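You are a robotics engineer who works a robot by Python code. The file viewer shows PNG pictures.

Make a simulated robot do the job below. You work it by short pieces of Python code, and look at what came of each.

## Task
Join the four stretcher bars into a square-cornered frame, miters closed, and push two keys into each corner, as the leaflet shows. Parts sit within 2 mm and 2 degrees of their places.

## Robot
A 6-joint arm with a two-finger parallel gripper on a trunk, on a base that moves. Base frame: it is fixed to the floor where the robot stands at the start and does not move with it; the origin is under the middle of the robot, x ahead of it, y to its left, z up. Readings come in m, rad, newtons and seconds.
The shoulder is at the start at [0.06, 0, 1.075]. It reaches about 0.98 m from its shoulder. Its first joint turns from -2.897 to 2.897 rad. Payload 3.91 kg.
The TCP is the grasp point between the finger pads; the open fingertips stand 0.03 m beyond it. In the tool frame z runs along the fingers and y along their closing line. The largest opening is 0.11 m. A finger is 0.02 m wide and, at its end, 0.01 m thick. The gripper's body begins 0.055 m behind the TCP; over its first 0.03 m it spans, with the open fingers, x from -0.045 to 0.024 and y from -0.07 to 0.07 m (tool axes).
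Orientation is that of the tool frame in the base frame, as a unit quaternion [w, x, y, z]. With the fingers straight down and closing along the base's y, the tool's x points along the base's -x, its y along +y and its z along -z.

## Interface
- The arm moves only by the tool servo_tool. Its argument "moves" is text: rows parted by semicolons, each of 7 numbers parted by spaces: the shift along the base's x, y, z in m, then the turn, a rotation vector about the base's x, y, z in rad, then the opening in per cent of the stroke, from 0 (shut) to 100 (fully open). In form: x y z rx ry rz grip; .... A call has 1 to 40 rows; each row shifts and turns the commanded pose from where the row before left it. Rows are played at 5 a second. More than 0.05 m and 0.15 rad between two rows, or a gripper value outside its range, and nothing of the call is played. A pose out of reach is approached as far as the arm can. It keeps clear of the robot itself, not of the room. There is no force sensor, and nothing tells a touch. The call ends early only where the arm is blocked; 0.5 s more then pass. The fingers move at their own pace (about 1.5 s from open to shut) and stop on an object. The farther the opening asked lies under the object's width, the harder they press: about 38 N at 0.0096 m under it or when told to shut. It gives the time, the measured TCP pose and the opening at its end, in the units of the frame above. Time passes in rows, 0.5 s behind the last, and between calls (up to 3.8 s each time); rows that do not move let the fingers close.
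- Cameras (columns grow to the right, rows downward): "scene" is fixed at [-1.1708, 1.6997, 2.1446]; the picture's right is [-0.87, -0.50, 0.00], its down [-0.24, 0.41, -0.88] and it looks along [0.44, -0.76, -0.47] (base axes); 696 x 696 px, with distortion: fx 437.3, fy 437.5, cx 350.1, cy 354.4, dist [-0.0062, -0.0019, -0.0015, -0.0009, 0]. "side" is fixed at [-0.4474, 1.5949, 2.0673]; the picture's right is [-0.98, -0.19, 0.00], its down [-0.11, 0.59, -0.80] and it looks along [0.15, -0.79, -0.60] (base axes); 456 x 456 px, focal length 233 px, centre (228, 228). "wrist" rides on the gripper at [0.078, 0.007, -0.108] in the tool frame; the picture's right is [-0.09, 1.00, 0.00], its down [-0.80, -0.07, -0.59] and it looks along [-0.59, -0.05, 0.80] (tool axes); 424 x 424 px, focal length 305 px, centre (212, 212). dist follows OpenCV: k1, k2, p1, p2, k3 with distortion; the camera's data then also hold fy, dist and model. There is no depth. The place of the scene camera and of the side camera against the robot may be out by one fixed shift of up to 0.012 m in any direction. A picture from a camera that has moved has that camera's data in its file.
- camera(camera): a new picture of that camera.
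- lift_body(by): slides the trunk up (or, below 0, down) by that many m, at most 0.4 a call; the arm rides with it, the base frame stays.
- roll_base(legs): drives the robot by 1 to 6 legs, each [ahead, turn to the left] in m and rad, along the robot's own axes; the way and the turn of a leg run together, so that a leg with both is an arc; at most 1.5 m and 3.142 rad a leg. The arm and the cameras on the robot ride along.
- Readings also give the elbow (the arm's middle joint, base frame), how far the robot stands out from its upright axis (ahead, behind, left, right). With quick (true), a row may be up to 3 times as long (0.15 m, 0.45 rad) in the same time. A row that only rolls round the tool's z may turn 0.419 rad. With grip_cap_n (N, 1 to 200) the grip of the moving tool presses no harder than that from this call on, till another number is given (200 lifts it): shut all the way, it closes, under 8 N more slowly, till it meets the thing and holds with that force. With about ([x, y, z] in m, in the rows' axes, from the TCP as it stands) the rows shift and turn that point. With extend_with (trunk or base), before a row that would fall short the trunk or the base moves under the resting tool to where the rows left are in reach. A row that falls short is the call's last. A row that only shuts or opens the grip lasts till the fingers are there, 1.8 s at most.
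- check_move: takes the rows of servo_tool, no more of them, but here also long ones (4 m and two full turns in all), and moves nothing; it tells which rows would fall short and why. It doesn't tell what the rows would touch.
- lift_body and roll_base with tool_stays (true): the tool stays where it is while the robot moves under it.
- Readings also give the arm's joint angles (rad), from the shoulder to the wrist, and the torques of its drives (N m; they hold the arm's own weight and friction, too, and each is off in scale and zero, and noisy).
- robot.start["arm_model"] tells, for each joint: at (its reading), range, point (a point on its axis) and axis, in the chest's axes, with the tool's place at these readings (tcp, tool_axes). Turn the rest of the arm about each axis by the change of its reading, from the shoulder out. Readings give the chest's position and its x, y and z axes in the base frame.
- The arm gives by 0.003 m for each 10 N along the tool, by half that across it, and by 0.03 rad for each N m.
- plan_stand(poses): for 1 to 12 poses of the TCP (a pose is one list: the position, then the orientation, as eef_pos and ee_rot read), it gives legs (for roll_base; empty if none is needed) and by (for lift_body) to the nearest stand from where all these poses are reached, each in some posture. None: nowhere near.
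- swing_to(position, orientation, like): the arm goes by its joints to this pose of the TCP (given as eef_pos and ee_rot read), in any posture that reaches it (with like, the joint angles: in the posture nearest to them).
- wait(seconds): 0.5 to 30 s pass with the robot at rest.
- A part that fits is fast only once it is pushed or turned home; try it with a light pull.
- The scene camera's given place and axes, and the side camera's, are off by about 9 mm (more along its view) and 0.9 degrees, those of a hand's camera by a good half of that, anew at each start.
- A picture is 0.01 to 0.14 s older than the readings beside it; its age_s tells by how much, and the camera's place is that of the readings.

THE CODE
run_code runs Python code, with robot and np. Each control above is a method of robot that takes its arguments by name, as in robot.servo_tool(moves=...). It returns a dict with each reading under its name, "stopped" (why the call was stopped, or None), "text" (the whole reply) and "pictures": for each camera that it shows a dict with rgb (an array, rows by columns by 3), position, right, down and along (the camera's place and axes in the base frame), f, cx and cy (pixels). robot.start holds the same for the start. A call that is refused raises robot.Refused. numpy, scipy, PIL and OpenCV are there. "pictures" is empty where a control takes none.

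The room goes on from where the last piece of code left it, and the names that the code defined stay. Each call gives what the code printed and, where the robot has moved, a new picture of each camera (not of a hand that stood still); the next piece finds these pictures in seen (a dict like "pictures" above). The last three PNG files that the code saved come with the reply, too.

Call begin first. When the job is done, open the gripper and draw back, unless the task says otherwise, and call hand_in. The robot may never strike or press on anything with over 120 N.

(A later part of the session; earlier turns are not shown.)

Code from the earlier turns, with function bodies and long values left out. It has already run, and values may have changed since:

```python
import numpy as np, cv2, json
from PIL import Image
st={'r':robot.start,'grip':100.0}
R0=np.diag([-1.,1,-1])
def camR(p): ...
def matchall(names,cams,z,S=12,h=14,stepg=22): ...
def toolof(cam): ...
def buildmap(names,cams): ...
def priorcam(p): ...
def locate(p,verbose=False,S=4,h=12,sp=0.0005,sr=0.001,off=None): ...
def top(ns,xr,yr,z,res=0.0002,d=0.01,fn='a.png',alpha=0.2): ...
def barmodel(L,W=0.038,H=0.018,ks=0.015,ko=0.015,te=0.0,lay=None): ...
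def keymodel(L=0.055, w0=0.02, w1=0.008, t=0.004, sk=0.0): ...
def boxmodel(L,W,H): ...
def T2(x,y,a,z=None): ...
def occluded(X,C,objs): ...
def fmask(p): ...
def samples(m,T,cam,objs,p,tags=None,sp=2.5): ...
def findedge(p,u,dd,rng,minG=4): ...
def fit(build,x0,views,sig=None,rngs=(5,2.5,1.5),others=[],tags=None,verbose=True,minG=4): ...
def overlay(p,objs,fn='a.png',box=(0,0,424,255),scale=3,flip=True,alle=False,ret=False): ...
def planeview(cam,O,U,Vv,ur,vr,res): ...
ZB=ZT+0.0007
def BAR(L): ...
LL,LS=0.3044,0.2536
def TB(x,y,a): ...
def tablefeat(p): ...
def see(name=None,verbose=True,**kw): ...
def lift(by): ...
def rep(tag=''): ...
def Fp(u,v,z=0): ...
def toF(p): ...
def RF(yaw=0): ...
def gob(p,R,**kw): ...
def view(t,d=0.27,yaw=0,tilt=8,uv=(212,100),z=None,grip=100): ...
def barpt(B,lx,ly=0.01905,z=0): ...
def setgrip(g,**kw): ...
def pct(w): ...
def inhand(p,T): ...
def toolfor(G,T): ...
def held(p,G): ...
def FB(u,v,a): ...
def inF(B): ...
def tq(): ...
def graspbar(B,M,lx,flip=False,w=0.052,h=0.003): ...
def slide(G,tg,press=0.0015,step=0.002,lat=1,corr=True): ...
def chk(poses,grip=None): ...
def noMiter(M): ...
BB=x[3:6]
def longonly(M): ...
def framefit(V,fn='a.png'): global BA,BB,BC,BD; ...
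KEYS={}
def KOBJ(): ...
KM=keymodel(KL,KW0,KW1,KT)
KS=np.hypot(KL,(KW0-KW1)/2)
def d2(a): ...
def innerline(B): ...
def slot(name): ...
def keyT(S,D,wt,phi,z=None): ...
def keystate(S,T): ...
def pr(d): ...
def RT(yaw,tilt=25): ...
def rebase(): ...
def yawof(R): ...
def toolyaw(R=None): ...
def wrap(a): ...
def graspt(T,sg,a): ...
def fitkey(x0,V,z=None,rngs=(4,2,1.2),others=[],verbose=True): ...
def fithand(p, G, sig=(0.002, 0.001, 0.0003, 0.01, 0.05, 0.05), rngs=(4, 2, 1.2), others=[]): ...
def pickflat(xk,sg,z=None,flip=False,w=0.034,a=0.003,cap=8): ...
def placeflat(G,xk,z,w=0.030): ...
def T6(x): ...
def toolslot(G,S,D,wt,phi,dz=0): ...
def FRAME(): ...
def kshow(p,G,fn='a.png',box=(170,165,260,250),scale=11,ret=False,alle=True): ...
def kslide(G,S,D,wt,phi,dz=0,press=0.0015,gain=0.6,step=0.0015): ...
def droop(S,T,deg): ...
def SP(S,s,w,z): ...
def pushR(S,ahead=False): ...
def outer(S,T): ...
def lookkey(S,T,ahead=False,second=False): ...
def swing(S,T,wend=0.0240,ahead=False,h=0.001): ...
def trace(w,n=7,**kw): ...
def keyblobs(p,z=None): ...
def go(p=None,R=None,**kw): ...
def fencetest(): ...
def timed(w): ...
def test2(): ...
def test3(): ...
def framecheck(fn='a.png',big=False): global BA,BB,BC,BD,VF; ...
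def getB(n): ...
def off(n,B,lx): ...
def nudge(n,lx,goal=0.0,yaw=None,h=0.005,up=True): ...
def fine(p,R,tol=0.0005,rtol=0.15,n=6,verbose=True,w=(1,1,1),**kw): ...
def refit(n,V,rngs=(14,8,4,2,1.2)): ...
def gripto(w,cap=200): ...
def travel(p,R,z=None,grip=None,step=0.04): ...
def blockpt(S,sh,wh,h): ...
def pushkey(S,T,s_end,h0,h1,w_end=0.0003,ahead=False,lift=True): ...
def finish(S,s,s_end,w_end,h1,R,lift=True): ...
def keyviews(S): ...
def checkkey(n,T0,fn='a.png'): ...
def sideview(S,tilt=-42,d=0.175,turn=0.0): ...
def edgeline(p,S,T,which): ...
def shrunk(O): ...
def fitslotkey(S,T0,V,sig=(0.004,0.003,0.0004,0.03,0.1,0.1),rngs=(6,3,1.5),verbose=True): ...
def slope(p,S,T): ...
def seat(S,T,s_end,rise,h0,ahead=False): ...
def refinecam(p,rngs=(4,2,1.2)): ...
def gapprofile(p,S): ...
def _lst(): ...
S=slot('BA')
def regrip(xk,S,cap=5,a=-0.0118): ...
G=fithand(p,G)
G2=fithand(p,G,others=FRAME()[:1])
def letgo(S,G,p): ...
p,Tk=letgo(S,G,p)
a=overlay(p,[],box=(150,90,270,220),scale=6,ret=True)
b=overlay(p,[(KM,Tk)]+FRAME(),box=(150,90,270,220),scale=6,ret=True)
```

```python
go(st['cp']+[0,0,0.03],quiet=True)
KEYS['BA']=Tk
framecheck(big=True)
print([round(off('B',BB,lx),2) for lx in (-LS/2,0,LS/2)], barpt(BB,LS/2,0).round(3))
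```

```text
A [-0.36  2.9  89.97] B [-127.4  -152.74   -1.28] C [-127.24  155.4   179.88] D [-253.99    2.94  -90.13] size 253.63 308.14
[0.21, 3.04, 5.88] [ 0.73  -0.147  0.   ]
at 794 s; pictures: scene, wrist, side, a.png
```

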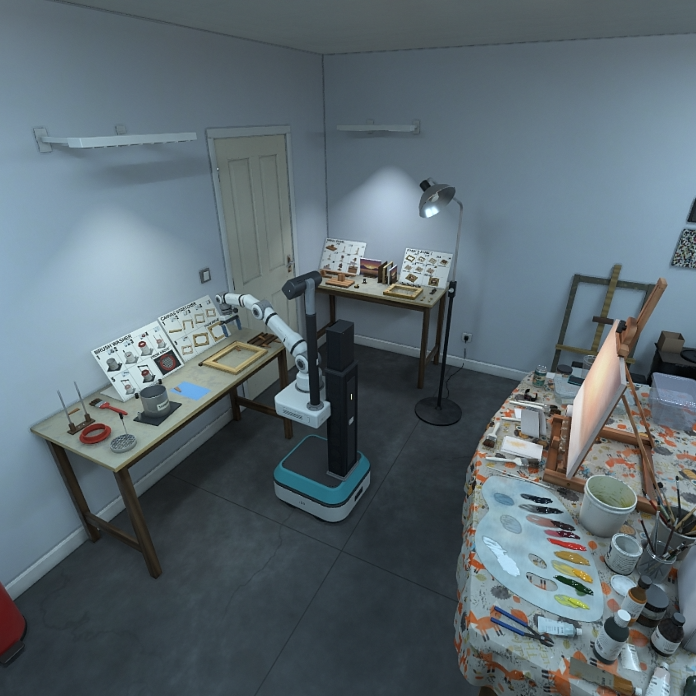

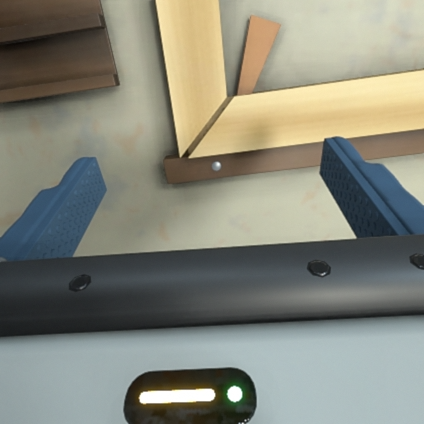

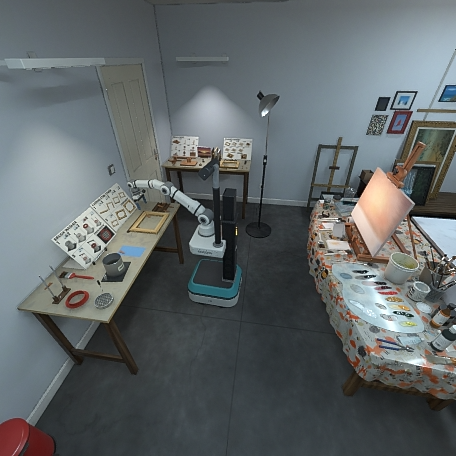

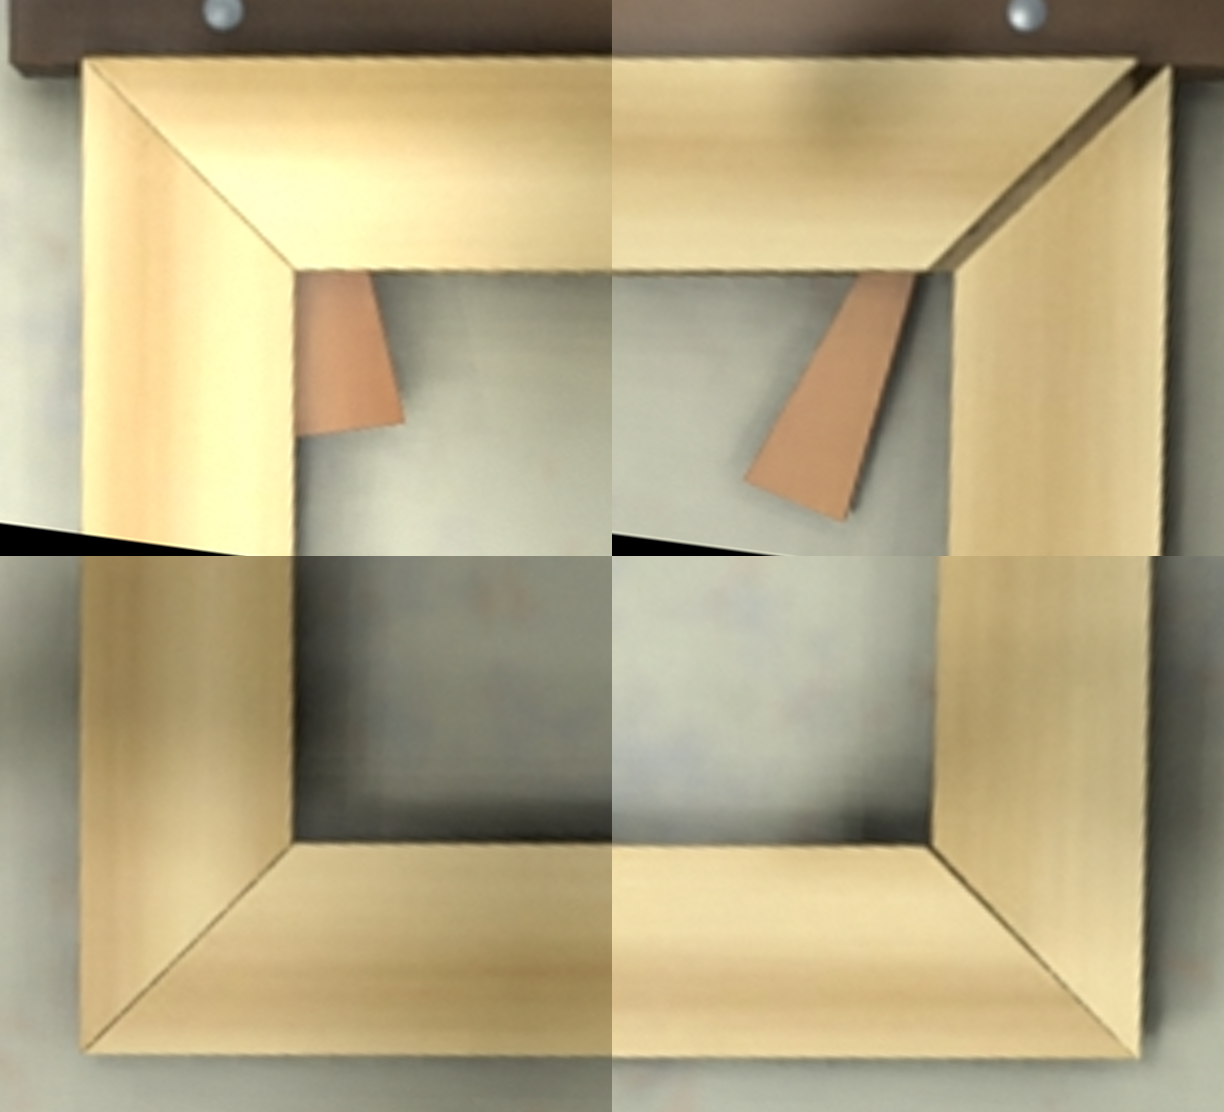

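```python
st['tight']=False
nudge('B',0.08,goal=-0.2)
framecheck(big=True)
print([round(off('B',BB,lx),2) for lx in (-LS/2,0,LS/2)])
```

```text
nudge B steps 5 finger 0.10 out at lx 0.19, ends 1.12 -0.02
A [-0.44  2.9  89.94] B [-127.49 -149.89    0.28] C [-127.25  155.34  179.9 ] D [-253.94    2.94  -90.16] size 253.5 305.23
[0.82, 0.19, -0.44]
at 811 s; pictures: scene, wrist, side, a.png
```

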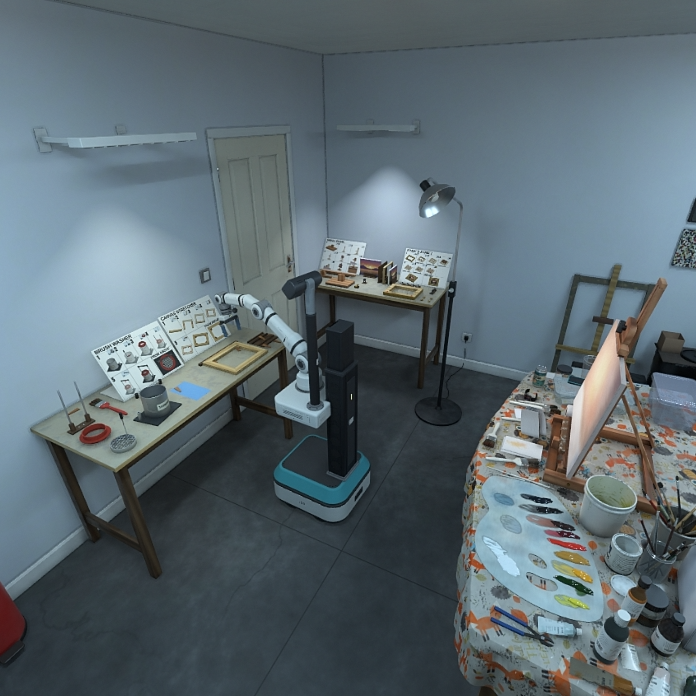

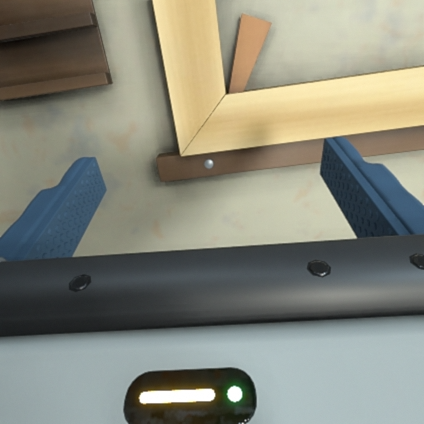

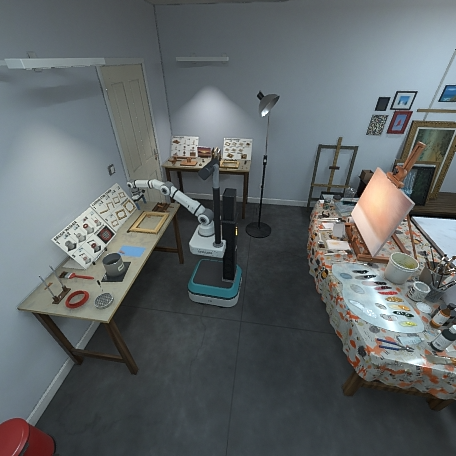

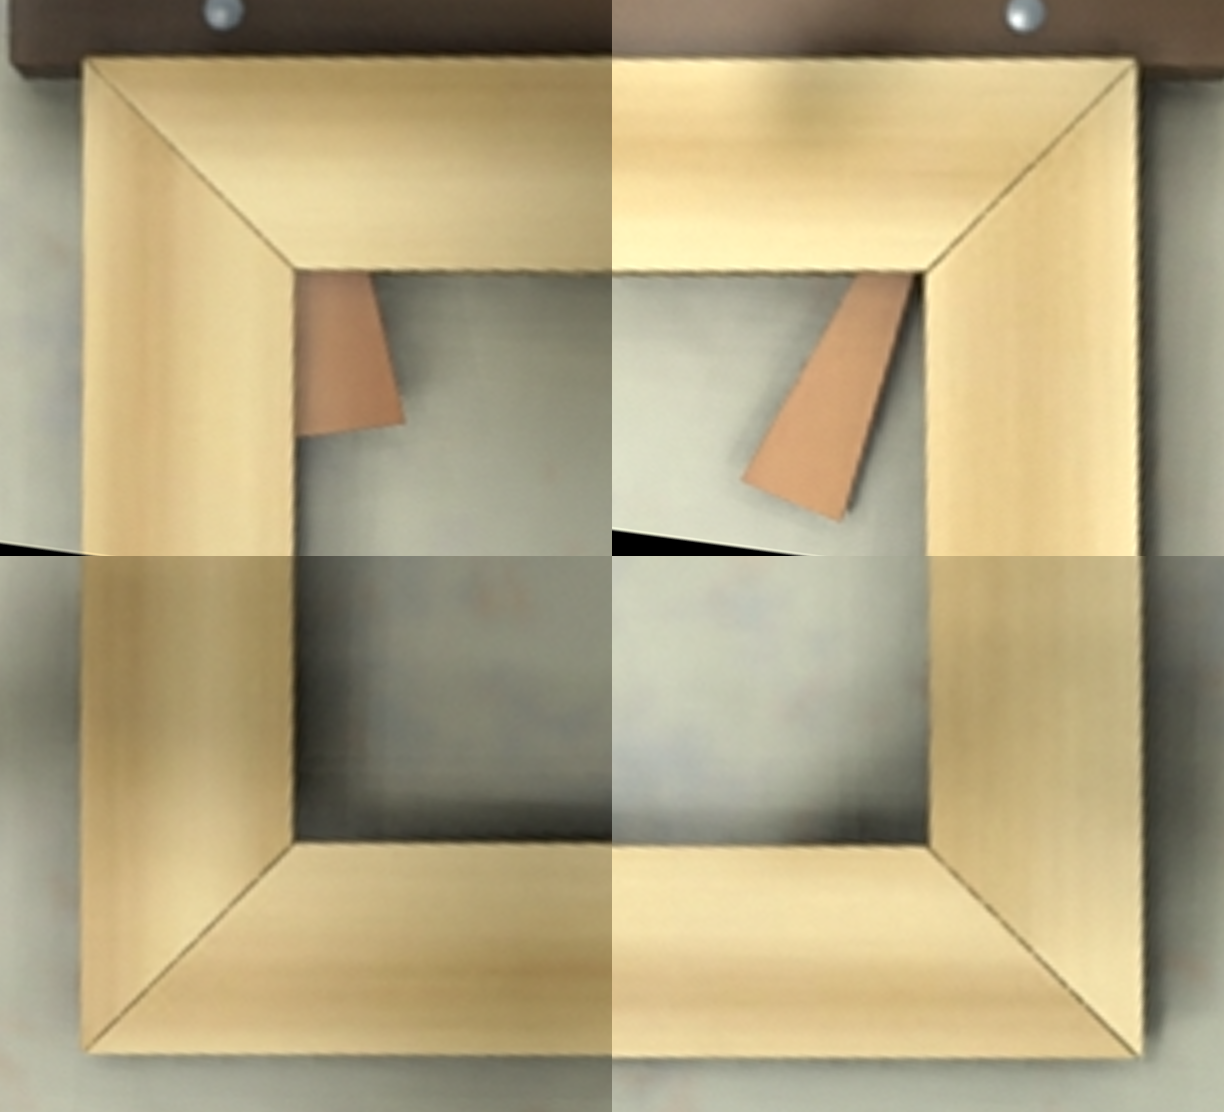

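```python
S=slot('BA');del KEYS['BA']
Tk=fitslotkey(S,Tk,[VF[3]])
swing(S,Tk,h=0.001)
p=lookkey(S,Tk)
def swung(S,T,phi=2.5):
    ks=keystate(S,T);T1=keyT(S,ks['D']/1000+0.001,0.001,phi);return droop(S,T1,ks['pitch'])
Tk=fitslotkey(S,swung(S,Tk),[p],rngs=(10,6,3,1.5))
def pair(p,objs,box=(150,10,280,150),scale=5):
    a=overlay(p,[],box=box,scale=scale,ret=True);b=overlay(p,objs+FRAME()+KOBJ(),box=box,scale=scale,ret=True)
    Image.fromarray(np.hstack([np.array(a),np.array(b)])).save('a.png')
pair(p,[(KM,Tk)])
```

```text
BA D 5.29 wt 0.83 sh 47.89 wh 17.09 phi 17.01 ztip 0.43 zhead -9.09 pitch 9.78 roll 1.17 | n 72 med 0.09 sd [0.37 0.12 0.4 ] [1.55 1.44 0.23]
fine 4 err mm [-0.04  0.01 -0.91] deg [ 0.09 -0.02 -0.05] n 52 open 0.0
swing end err w 1.46 z 0.76
BA D 7.58 wt 0.65 sh 47.56 wh 4.51 phi 4.01 ztip 0.88 zhead -10.54 pitch 11.75 roll 0.06 | n 99 med 0.09 sd [0.09 0.1  0.39] [1.6  1.03 0.15]
at 825 s; pictures: scene, wrist, side, a.png
```

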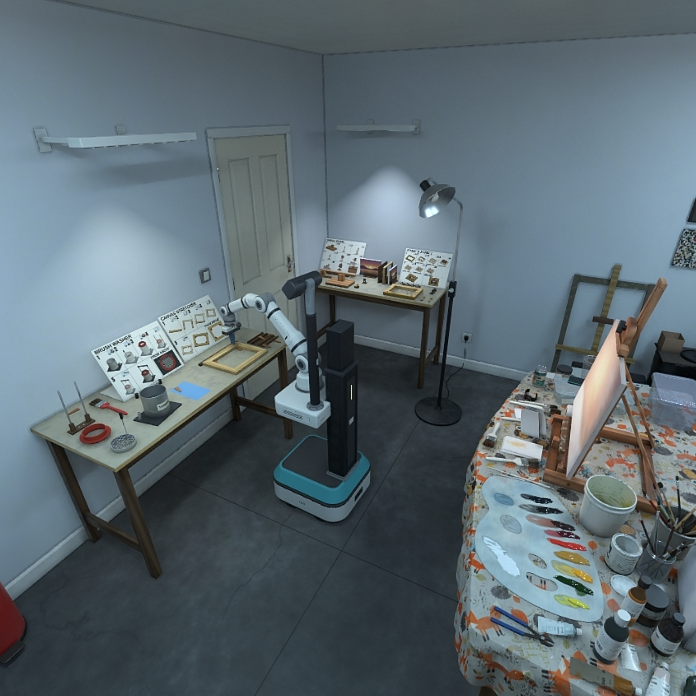

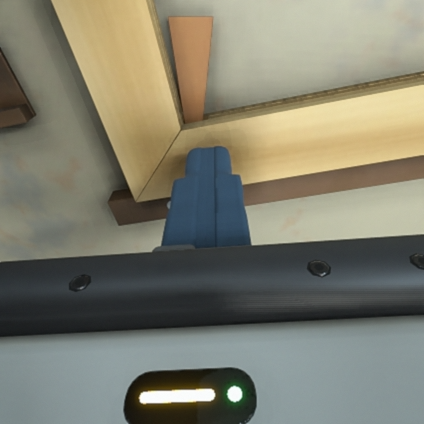

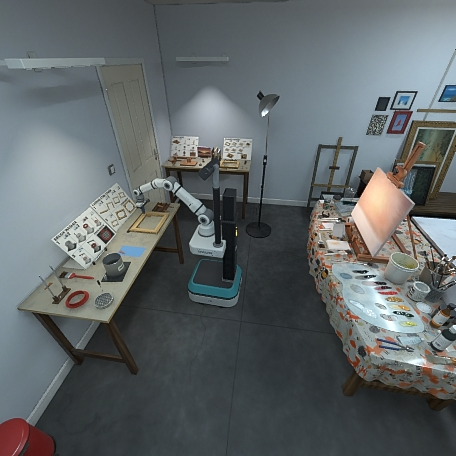

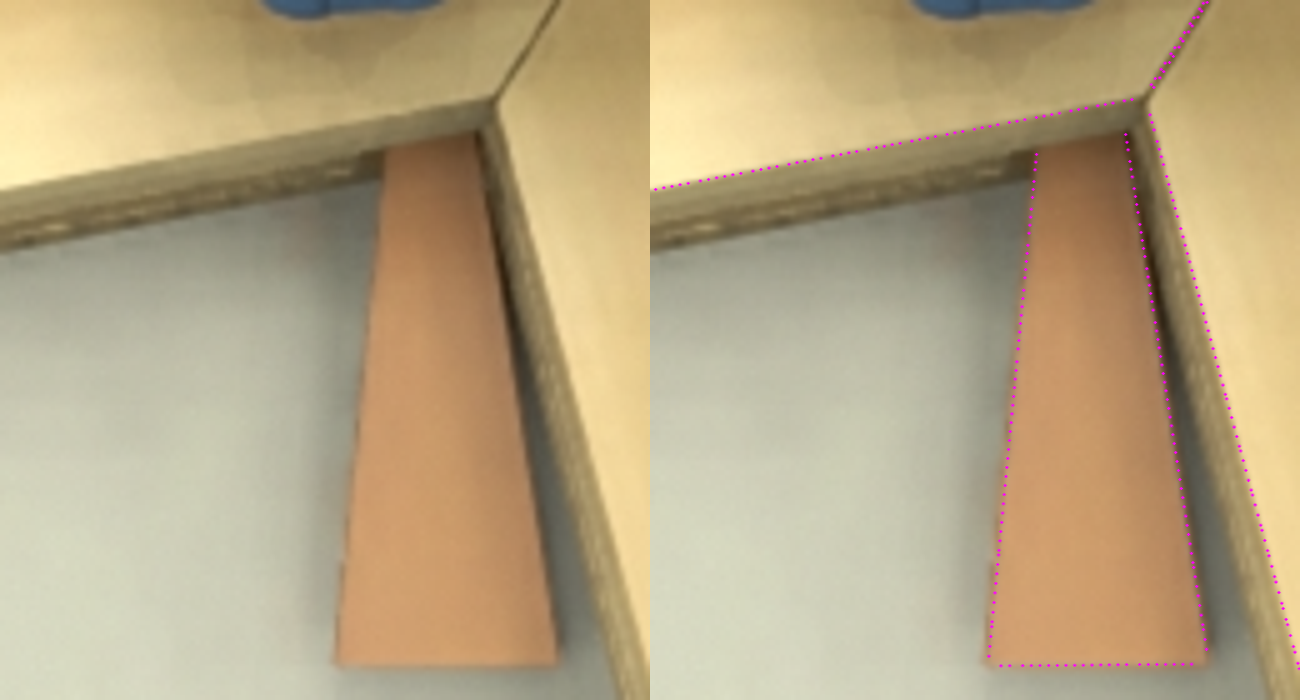

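```python
Tk=fitslotkey(S,droop(S,Tk,6),[p],sig=(0.004,0.003,0.0002,0.005,0.005,0.1))
pushkey(S,Tk,0.036,0.0008,0.0035)
p=lookkey(S,Tk)
Tk=fitslotkey(S,droop(S,keyT(S,KS-0.036,0.0,0.5),2.7),[p],sig=(0.004,0.003,0.0002,0.005,0.005,0.1),rngs=(8,4,2,1.2))
pair(p,[(KM,Tk)])
```

```text
BA D 7.84 wt 0.45 sh 48.08 wh 5.25 phi 4.91 ztip 0.45 zhead -5.49 pitch 6.08 roll 0.17 | n 101 med 0.15 sd [0.05 0.1  0.19] [0.29 0.28 0.15]
  s 48.1 err s -0.56 w -0.60 z 1.16 n 43 [-0.34 -8.14  0.  ]
  s 44.1 err s 1.94 w -0.23 z -0.45 n 41 [ -0.75 -10.52  -0.93]
  s 40.1 err s -0.48 w -0.12 z 0.78 n 40 [-0.22 -7.78 -0.07]
  s 38.0 err s -0.03 w 0.06 z -0.40 n 38 [-0.27 -8.31 -0.07]
  end: head at s 36.21, err w 0.16 z 0.42 aim 37.0 [ 0.16 -8.35  0.01]
BA D 20.28 wt -0.26 sh 36.09 wh -0.05 phi 0.22 ztip 0.48 zhead -2.18 pitch 2.71 roll -0.01 | n 75 med 0.10 sd [0.07 0.11 0.19] [0.29 0.28 0.22]
at 838 s; pictures: scene, wrist, side, a.png
```

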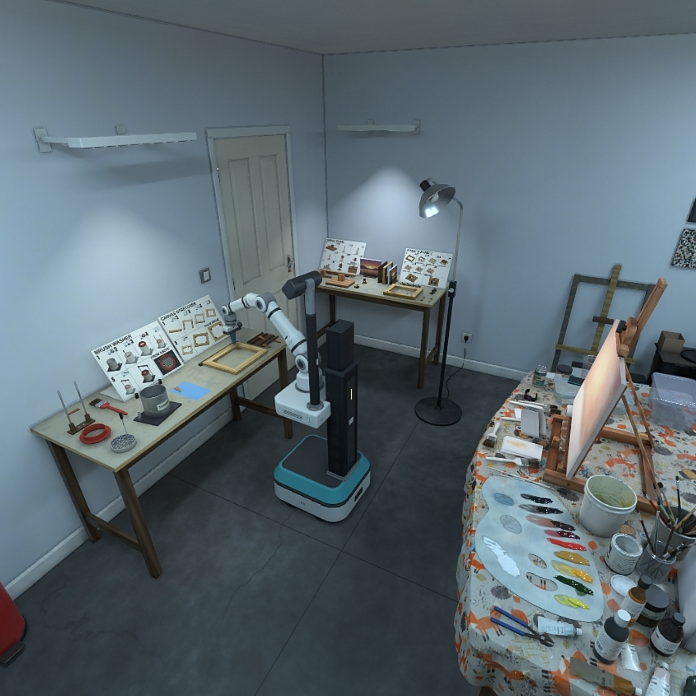

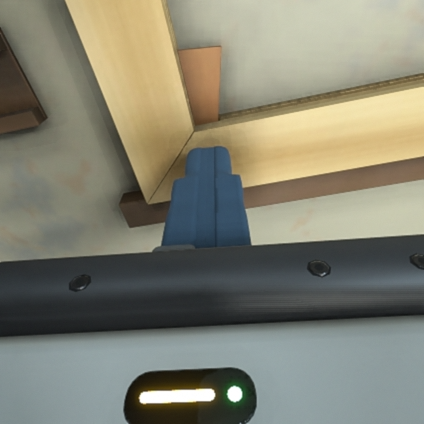

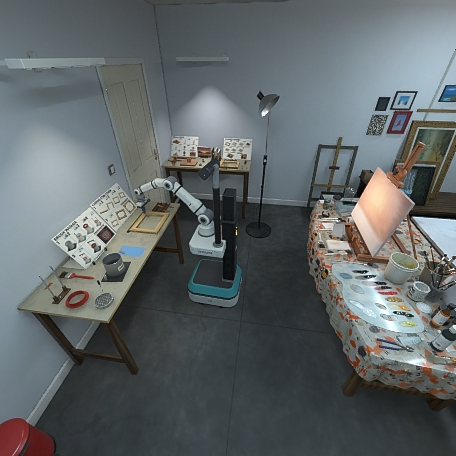

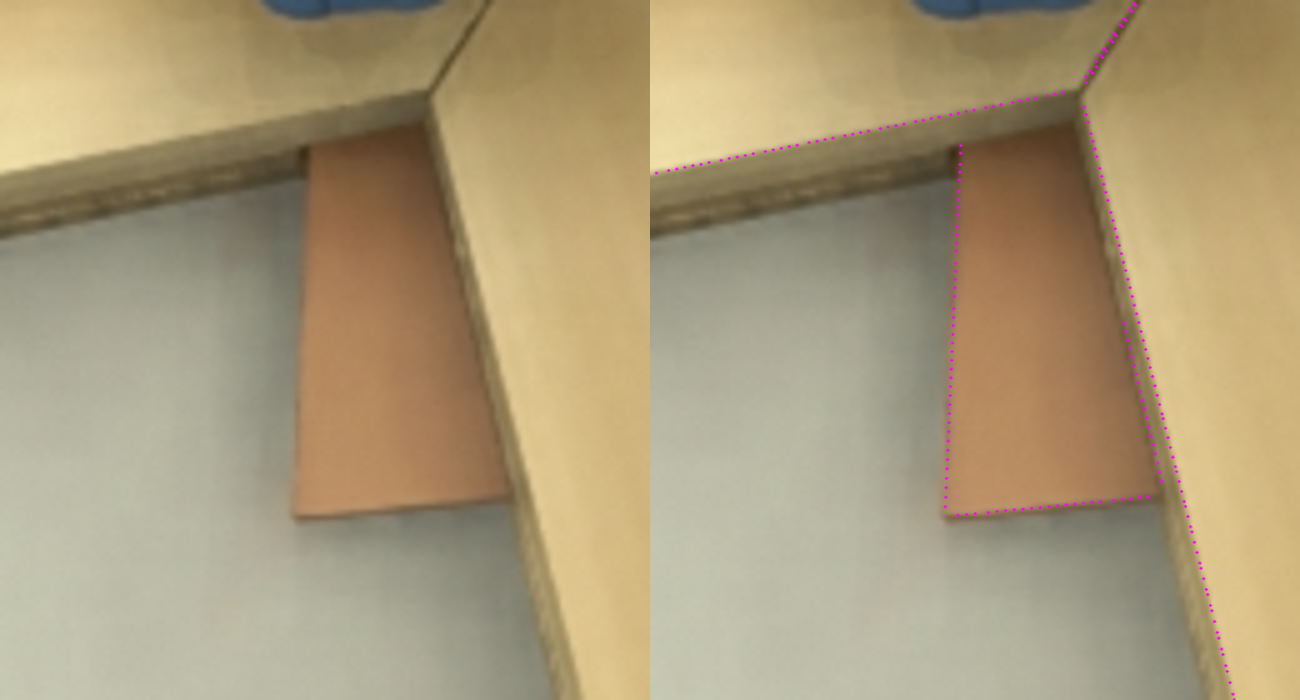

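```python
seat(S,Tk,0.0329,0.002,0.0015)
Tk=checkkey('BA',droop(S,keyT(S,KS-0.033,0.0,0.2),2.2))
```

```text
aim 37.5 head 36.76 h 2.11 [ 0.09 -8.06 -0.01]
  aim 36.5 head 36.65 h 1.80 [ 0.08 -8.12 -0.01]
  aim 35.5 head 36.19 h 2.64 [-0.11 -8.14 -0.04]
  aim 34.5 head 34.99 h 3.33 [-0.19 -8.3  -0.05]
  aim 33.5 head 33.75 h 4.02 [-0.22 -8.32  0.06]
  aim 33.0 head 33.90 h 4.04 [-0.06 -7.92  0.01]
  aim 32.4 head 32.71 h 4.81 [-0.2  -8.33 -0.03]
BA D 23.52 wt -0.47 sh 32.83 wh -0.29 phi 0.18 ztip 1.78 zhead -1.40 pitch 3.25 roll -0.31 | n 123 med 0.13 sd [0.09 0.14 0.31] [0.51 0.62 0.27]
at 852 s; pictures: scene, wrist, side, a.png
```

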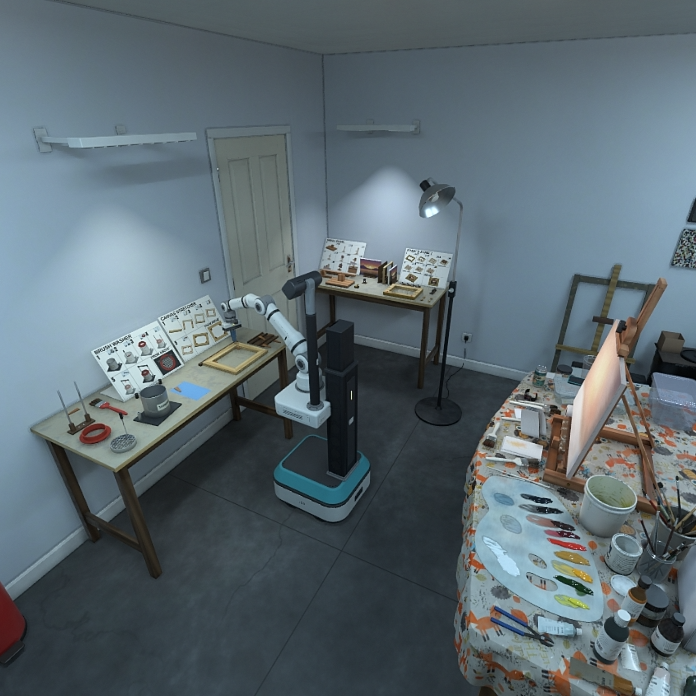

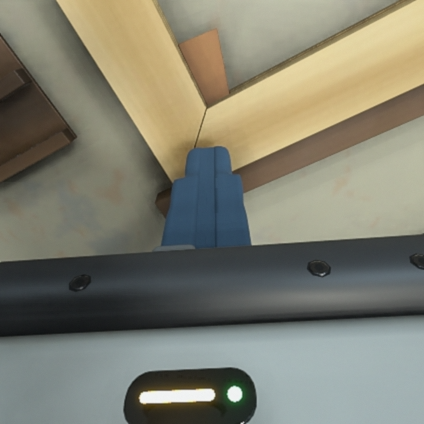

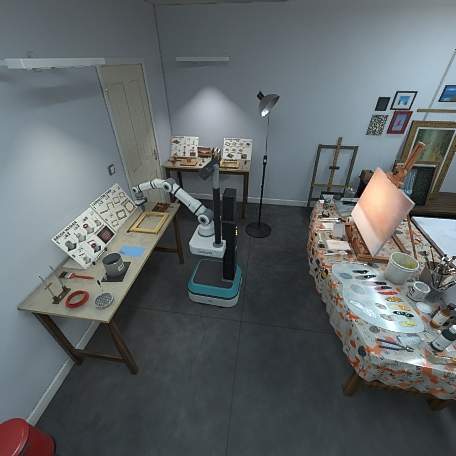

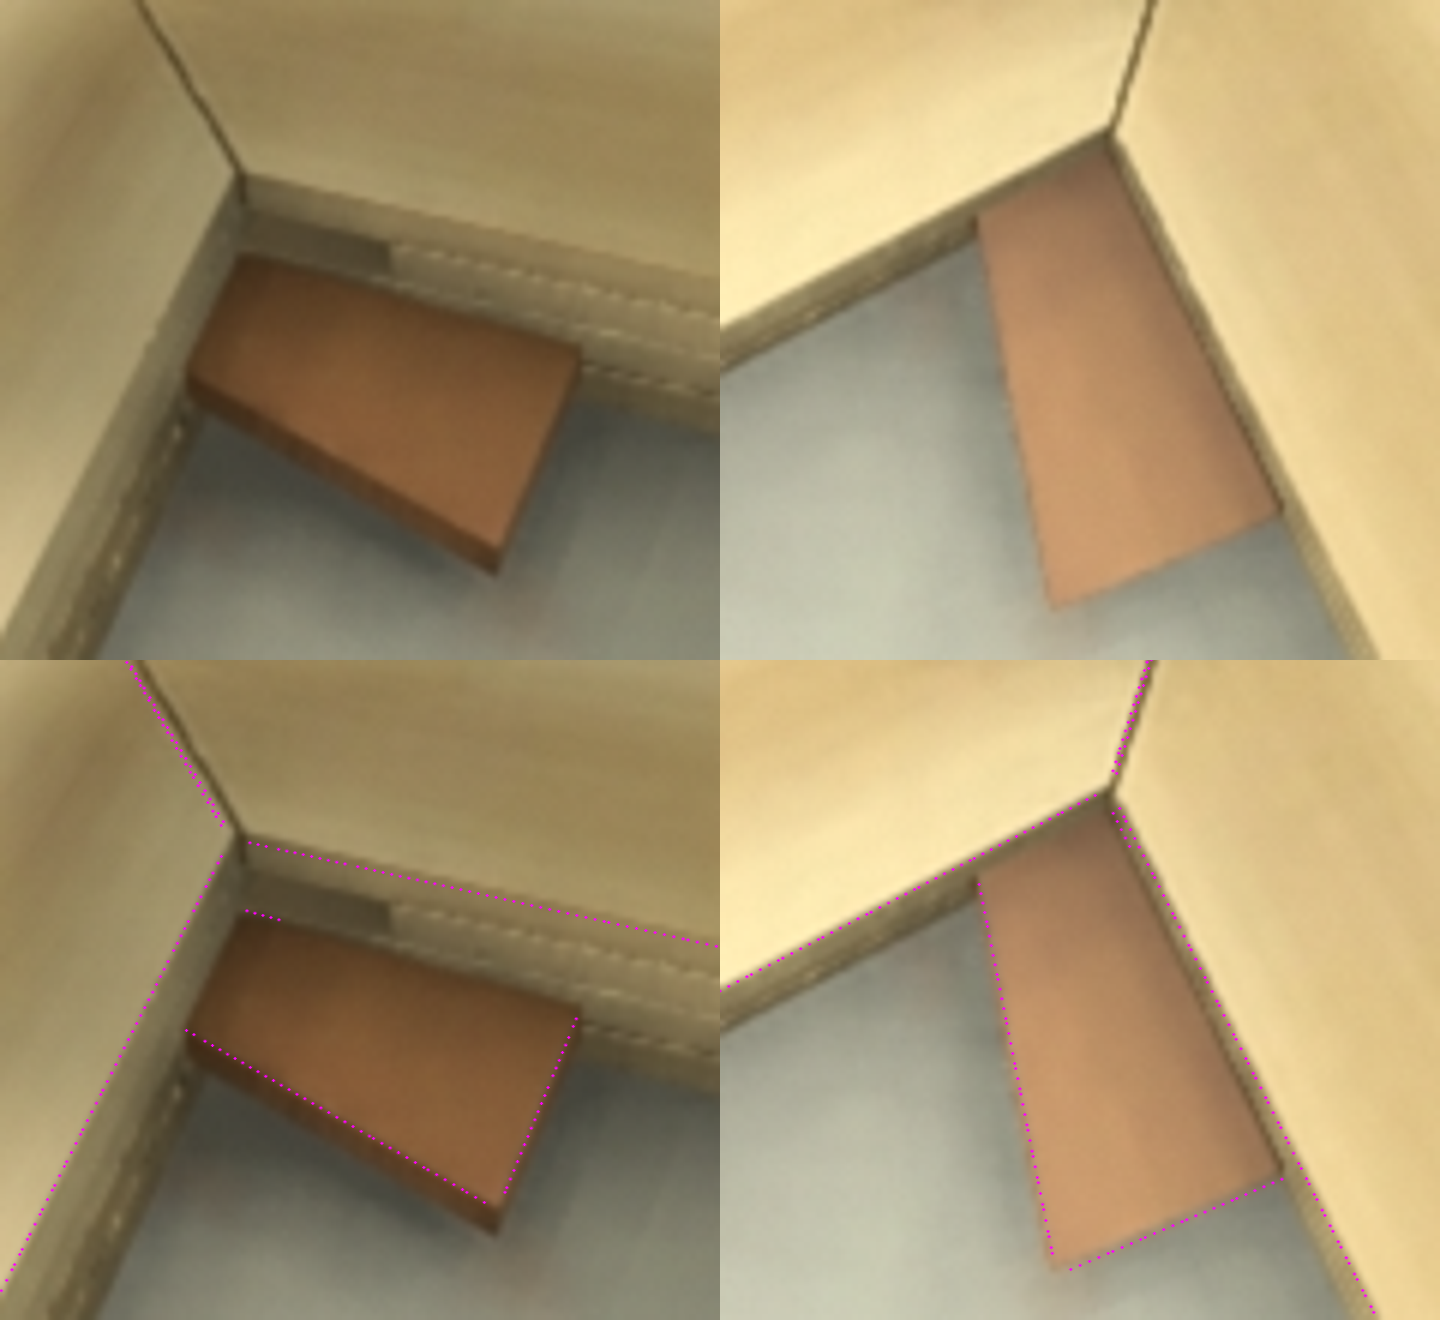

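```python
Tk=droop(S,keyT(S,KS-0.0328,-0.0003,0.2),2.2)
seat(S,Tk,0.0314,0.0016,0.002)
Tk=checkkey('BA',droop(S,keyT(S,KS-0.0314,-0.0003,0.2),2.0))
refit('B',[st['V'][1]],rngs=(3,2,1.2))
```

```text
aim 34.2 head 33.16 h 1.66 [ 0.14 -8.   -0.02]
  aim 33.2 head 34.13 h 2.55 [ 0.01 -7.78  0.03]
  aim 32.2 head 32.82 h 3.25 [-0.37 -8.18  0.07]
  aim 31.3 head 32.95 h 4.75 [ 0.2  -7.78  0.06]
  aim 30.4 head 31.91 h 5.27 [-0.36 -8.43  0.07]
  aim 30.0 head 31.70 h 5.03 [-0.21 -8.48 -0.07]
  aim 29.6 head 30.80 h 4.80 [-0.19 -7.83 -0.05]
BA D 26.39 wt -0.73 sh 30.00 wh -0.90 phi -0.17 ztip 1.80 zhead -0.40 pitch 2.25 roll 0.40 | n 102 med 0.12 sd [0.07 0.17 0.32] [0.46 0.64 0.34]
B [-127.5  -150.      0.07] med 0.12 130
at 870 s; pictures: scene, wrist, side, a.png
```

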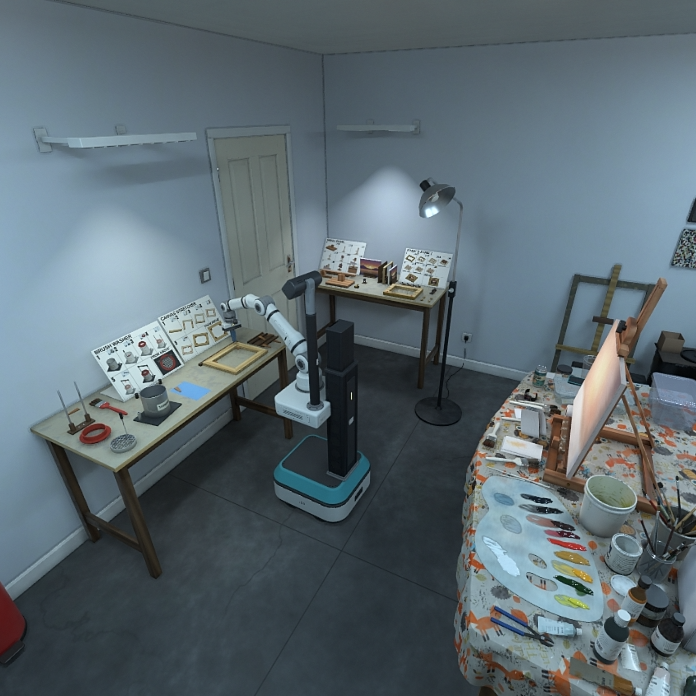

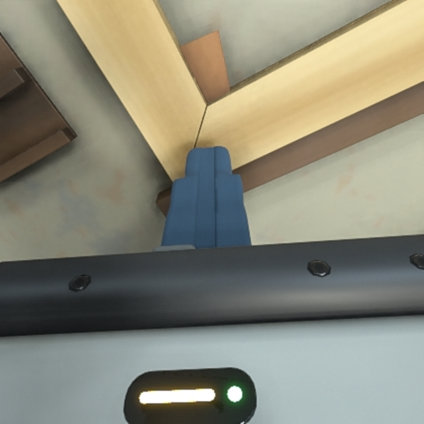

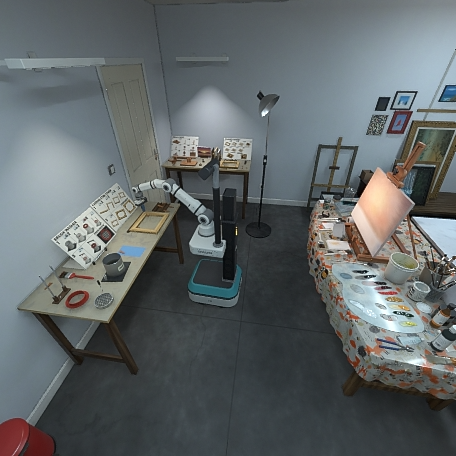

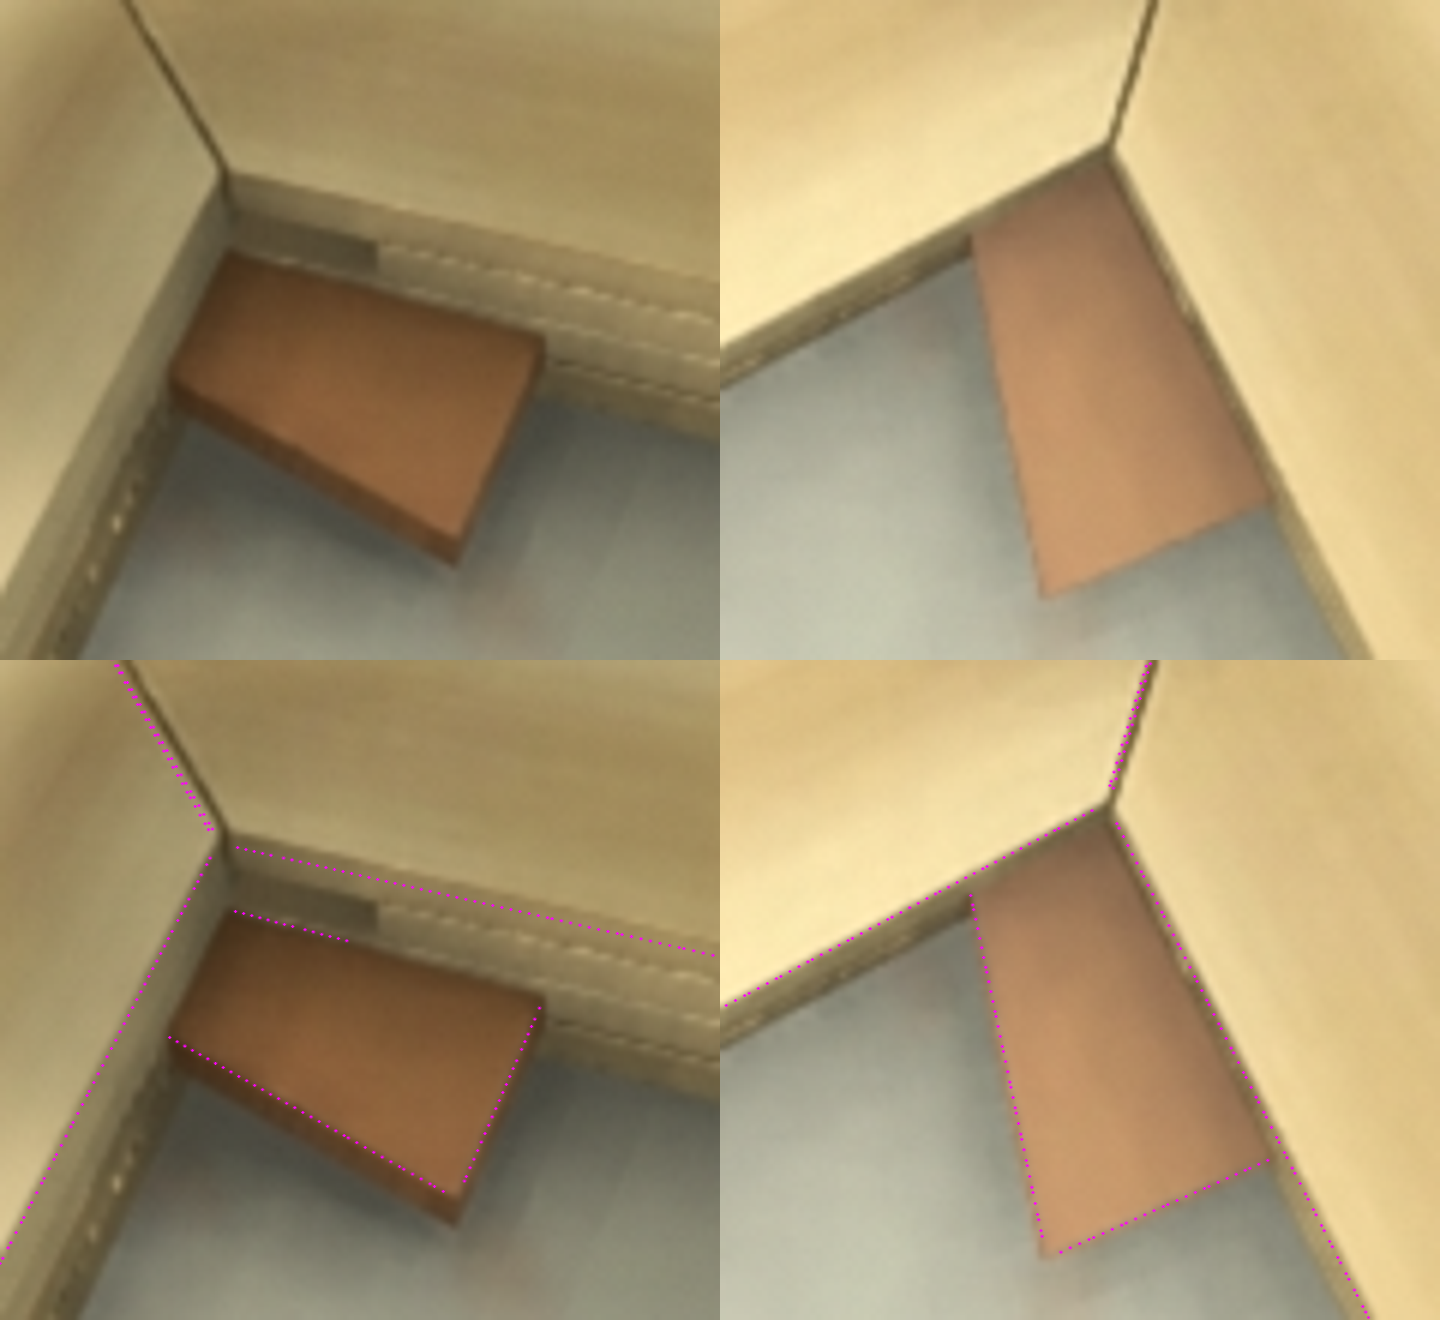

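```python
framecheck()
print([round(off('B',BB,lx),2) for lx in (-LS/2,0,0.089,LS/2)])
S=slot('BA')
Tk=fitslotkey(S,droop(S,keyT(S,KS-0.0302,-0.0003,0.0),2.0),[VF[3]],sig=(0.004,0.003,0.0002,0.005,0.005,0.1),rngs=(3,1.5));KEYS['BA']=Tk
S1=slot('CA');T1=fitslotkey(S1,KEYS['CA'],[VF[2]],sig=(0.004,0.003,0.0002,0.005,0.005,0.1),rngs=(3,1.5))
```

```text
A [-0.4   2.9  89.95] B [-127.5  -150.18    0.09] C [-127.25  155.33  179.87] D [-253.99    2.94  -90.14] size 253.59 305.51
[0.68, 0.48, 0.33, 0.27]
BA D 26.57 wt 0.29 sh 29.83 wh 0.31 phi 0.01 ztip 0.45 zhead -1.53 pitch 2.02 roll -0.01 | n 46 med 0.11 sd [0.11 0.26 0.2 ] [0.29 0.29 0.53]
CA D 25.67 wt -0.22 sh 30.74 wh -0.16 phi 0.06 ztip 0.13 zhead -1.84 pitch 2.02 roll 0.01 | n 49 med 0.09 sd [0.13 0.19 0.2 ] [0.29 0.28 0.4 ]
at 877 s; pictures: scene, wrist, side, a.png
```

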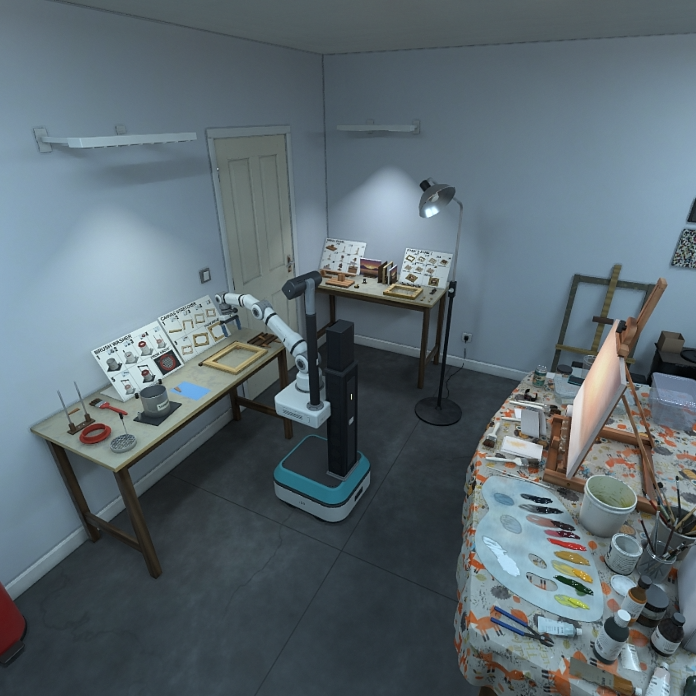

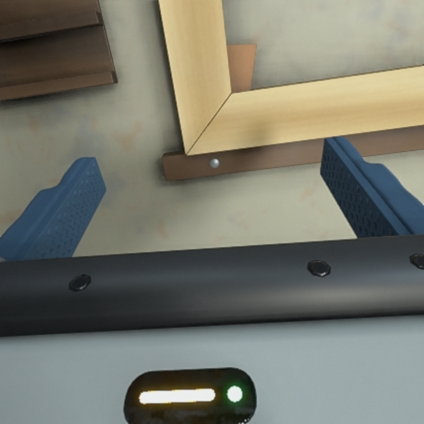

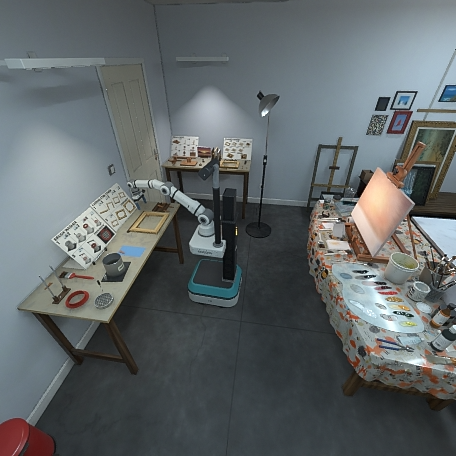

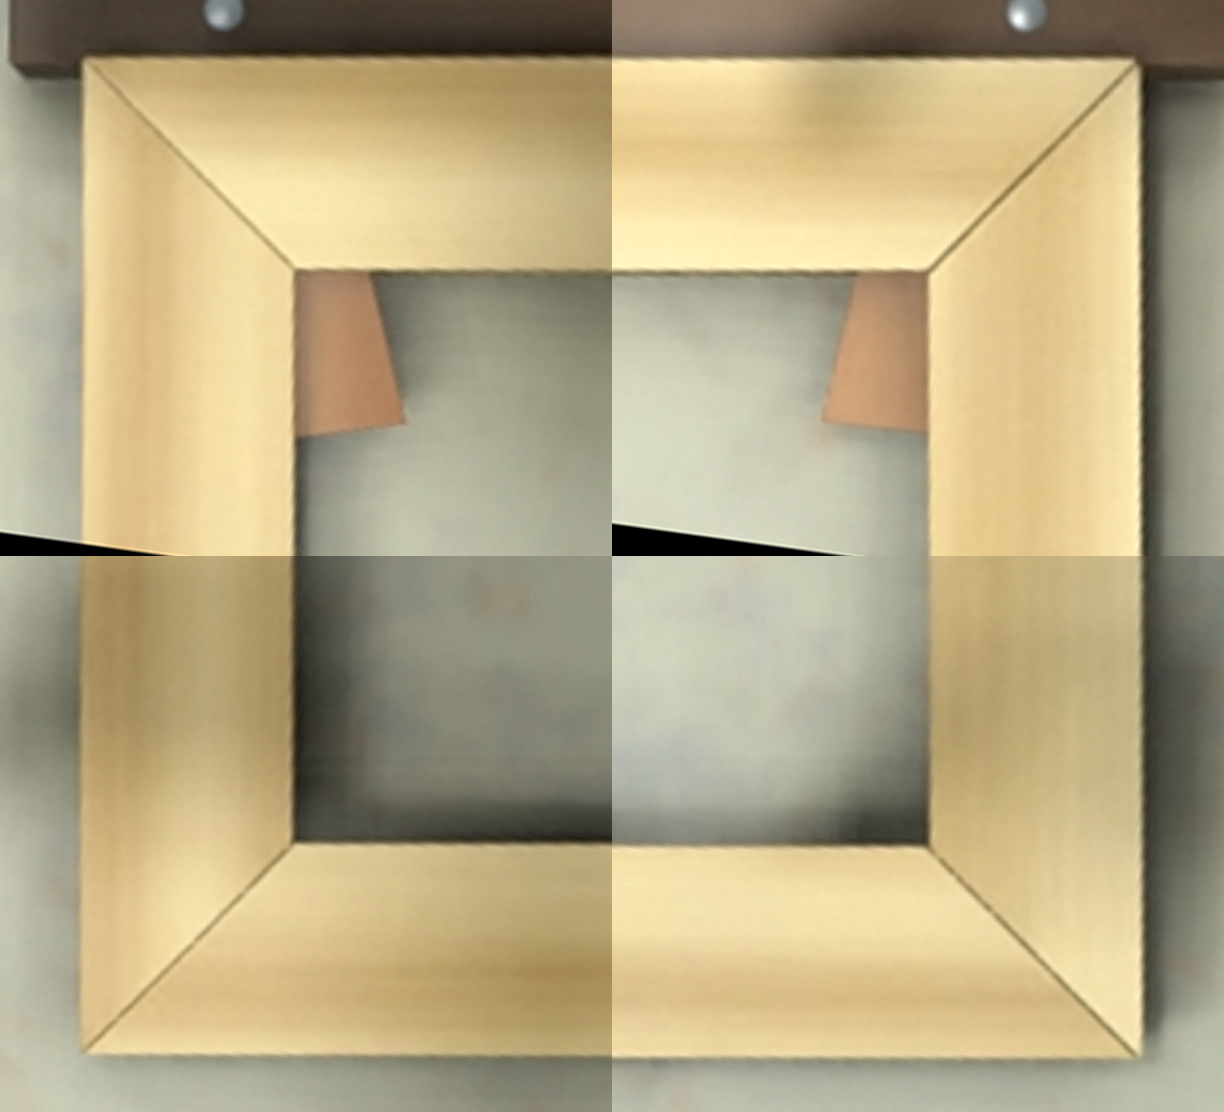

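```python
st['tight']=False
travel([0.66,-0.06,0.92],R0,z=0.93,grip=0)
def sidecheck(S,T,fn='a.png',tilt=-42,move=True):
    p=sideview(S,tilt) if move else see(verbose=False)
    print('nm',p['nm'],p['sd'].round(2))
    r=slope(p,S,T)
    im=planeview(p['cam'],np.r_[S['O'][:2],ZB],-S['es'],np.array([0,0,1.]),(-0.05,0.002),(-0.006,0.022),0.00004)
    im=im.copy()
    for z in (0.01905,0.0143,0.009525,0.00476,0): im[int((0.022-z)/0.00004),::20]=[255,0,255]
    Image.fromarray(im).save(fn);return p
pb=sidecheck(S,Tk)
```

```text
nm 3 [0.2  0.36 0.33]
  droop inner -0.06 (head z -0.34) outer 1.62 (head z -1.14)
at 883 s; pictures: scene, wrist, side, a.png
```

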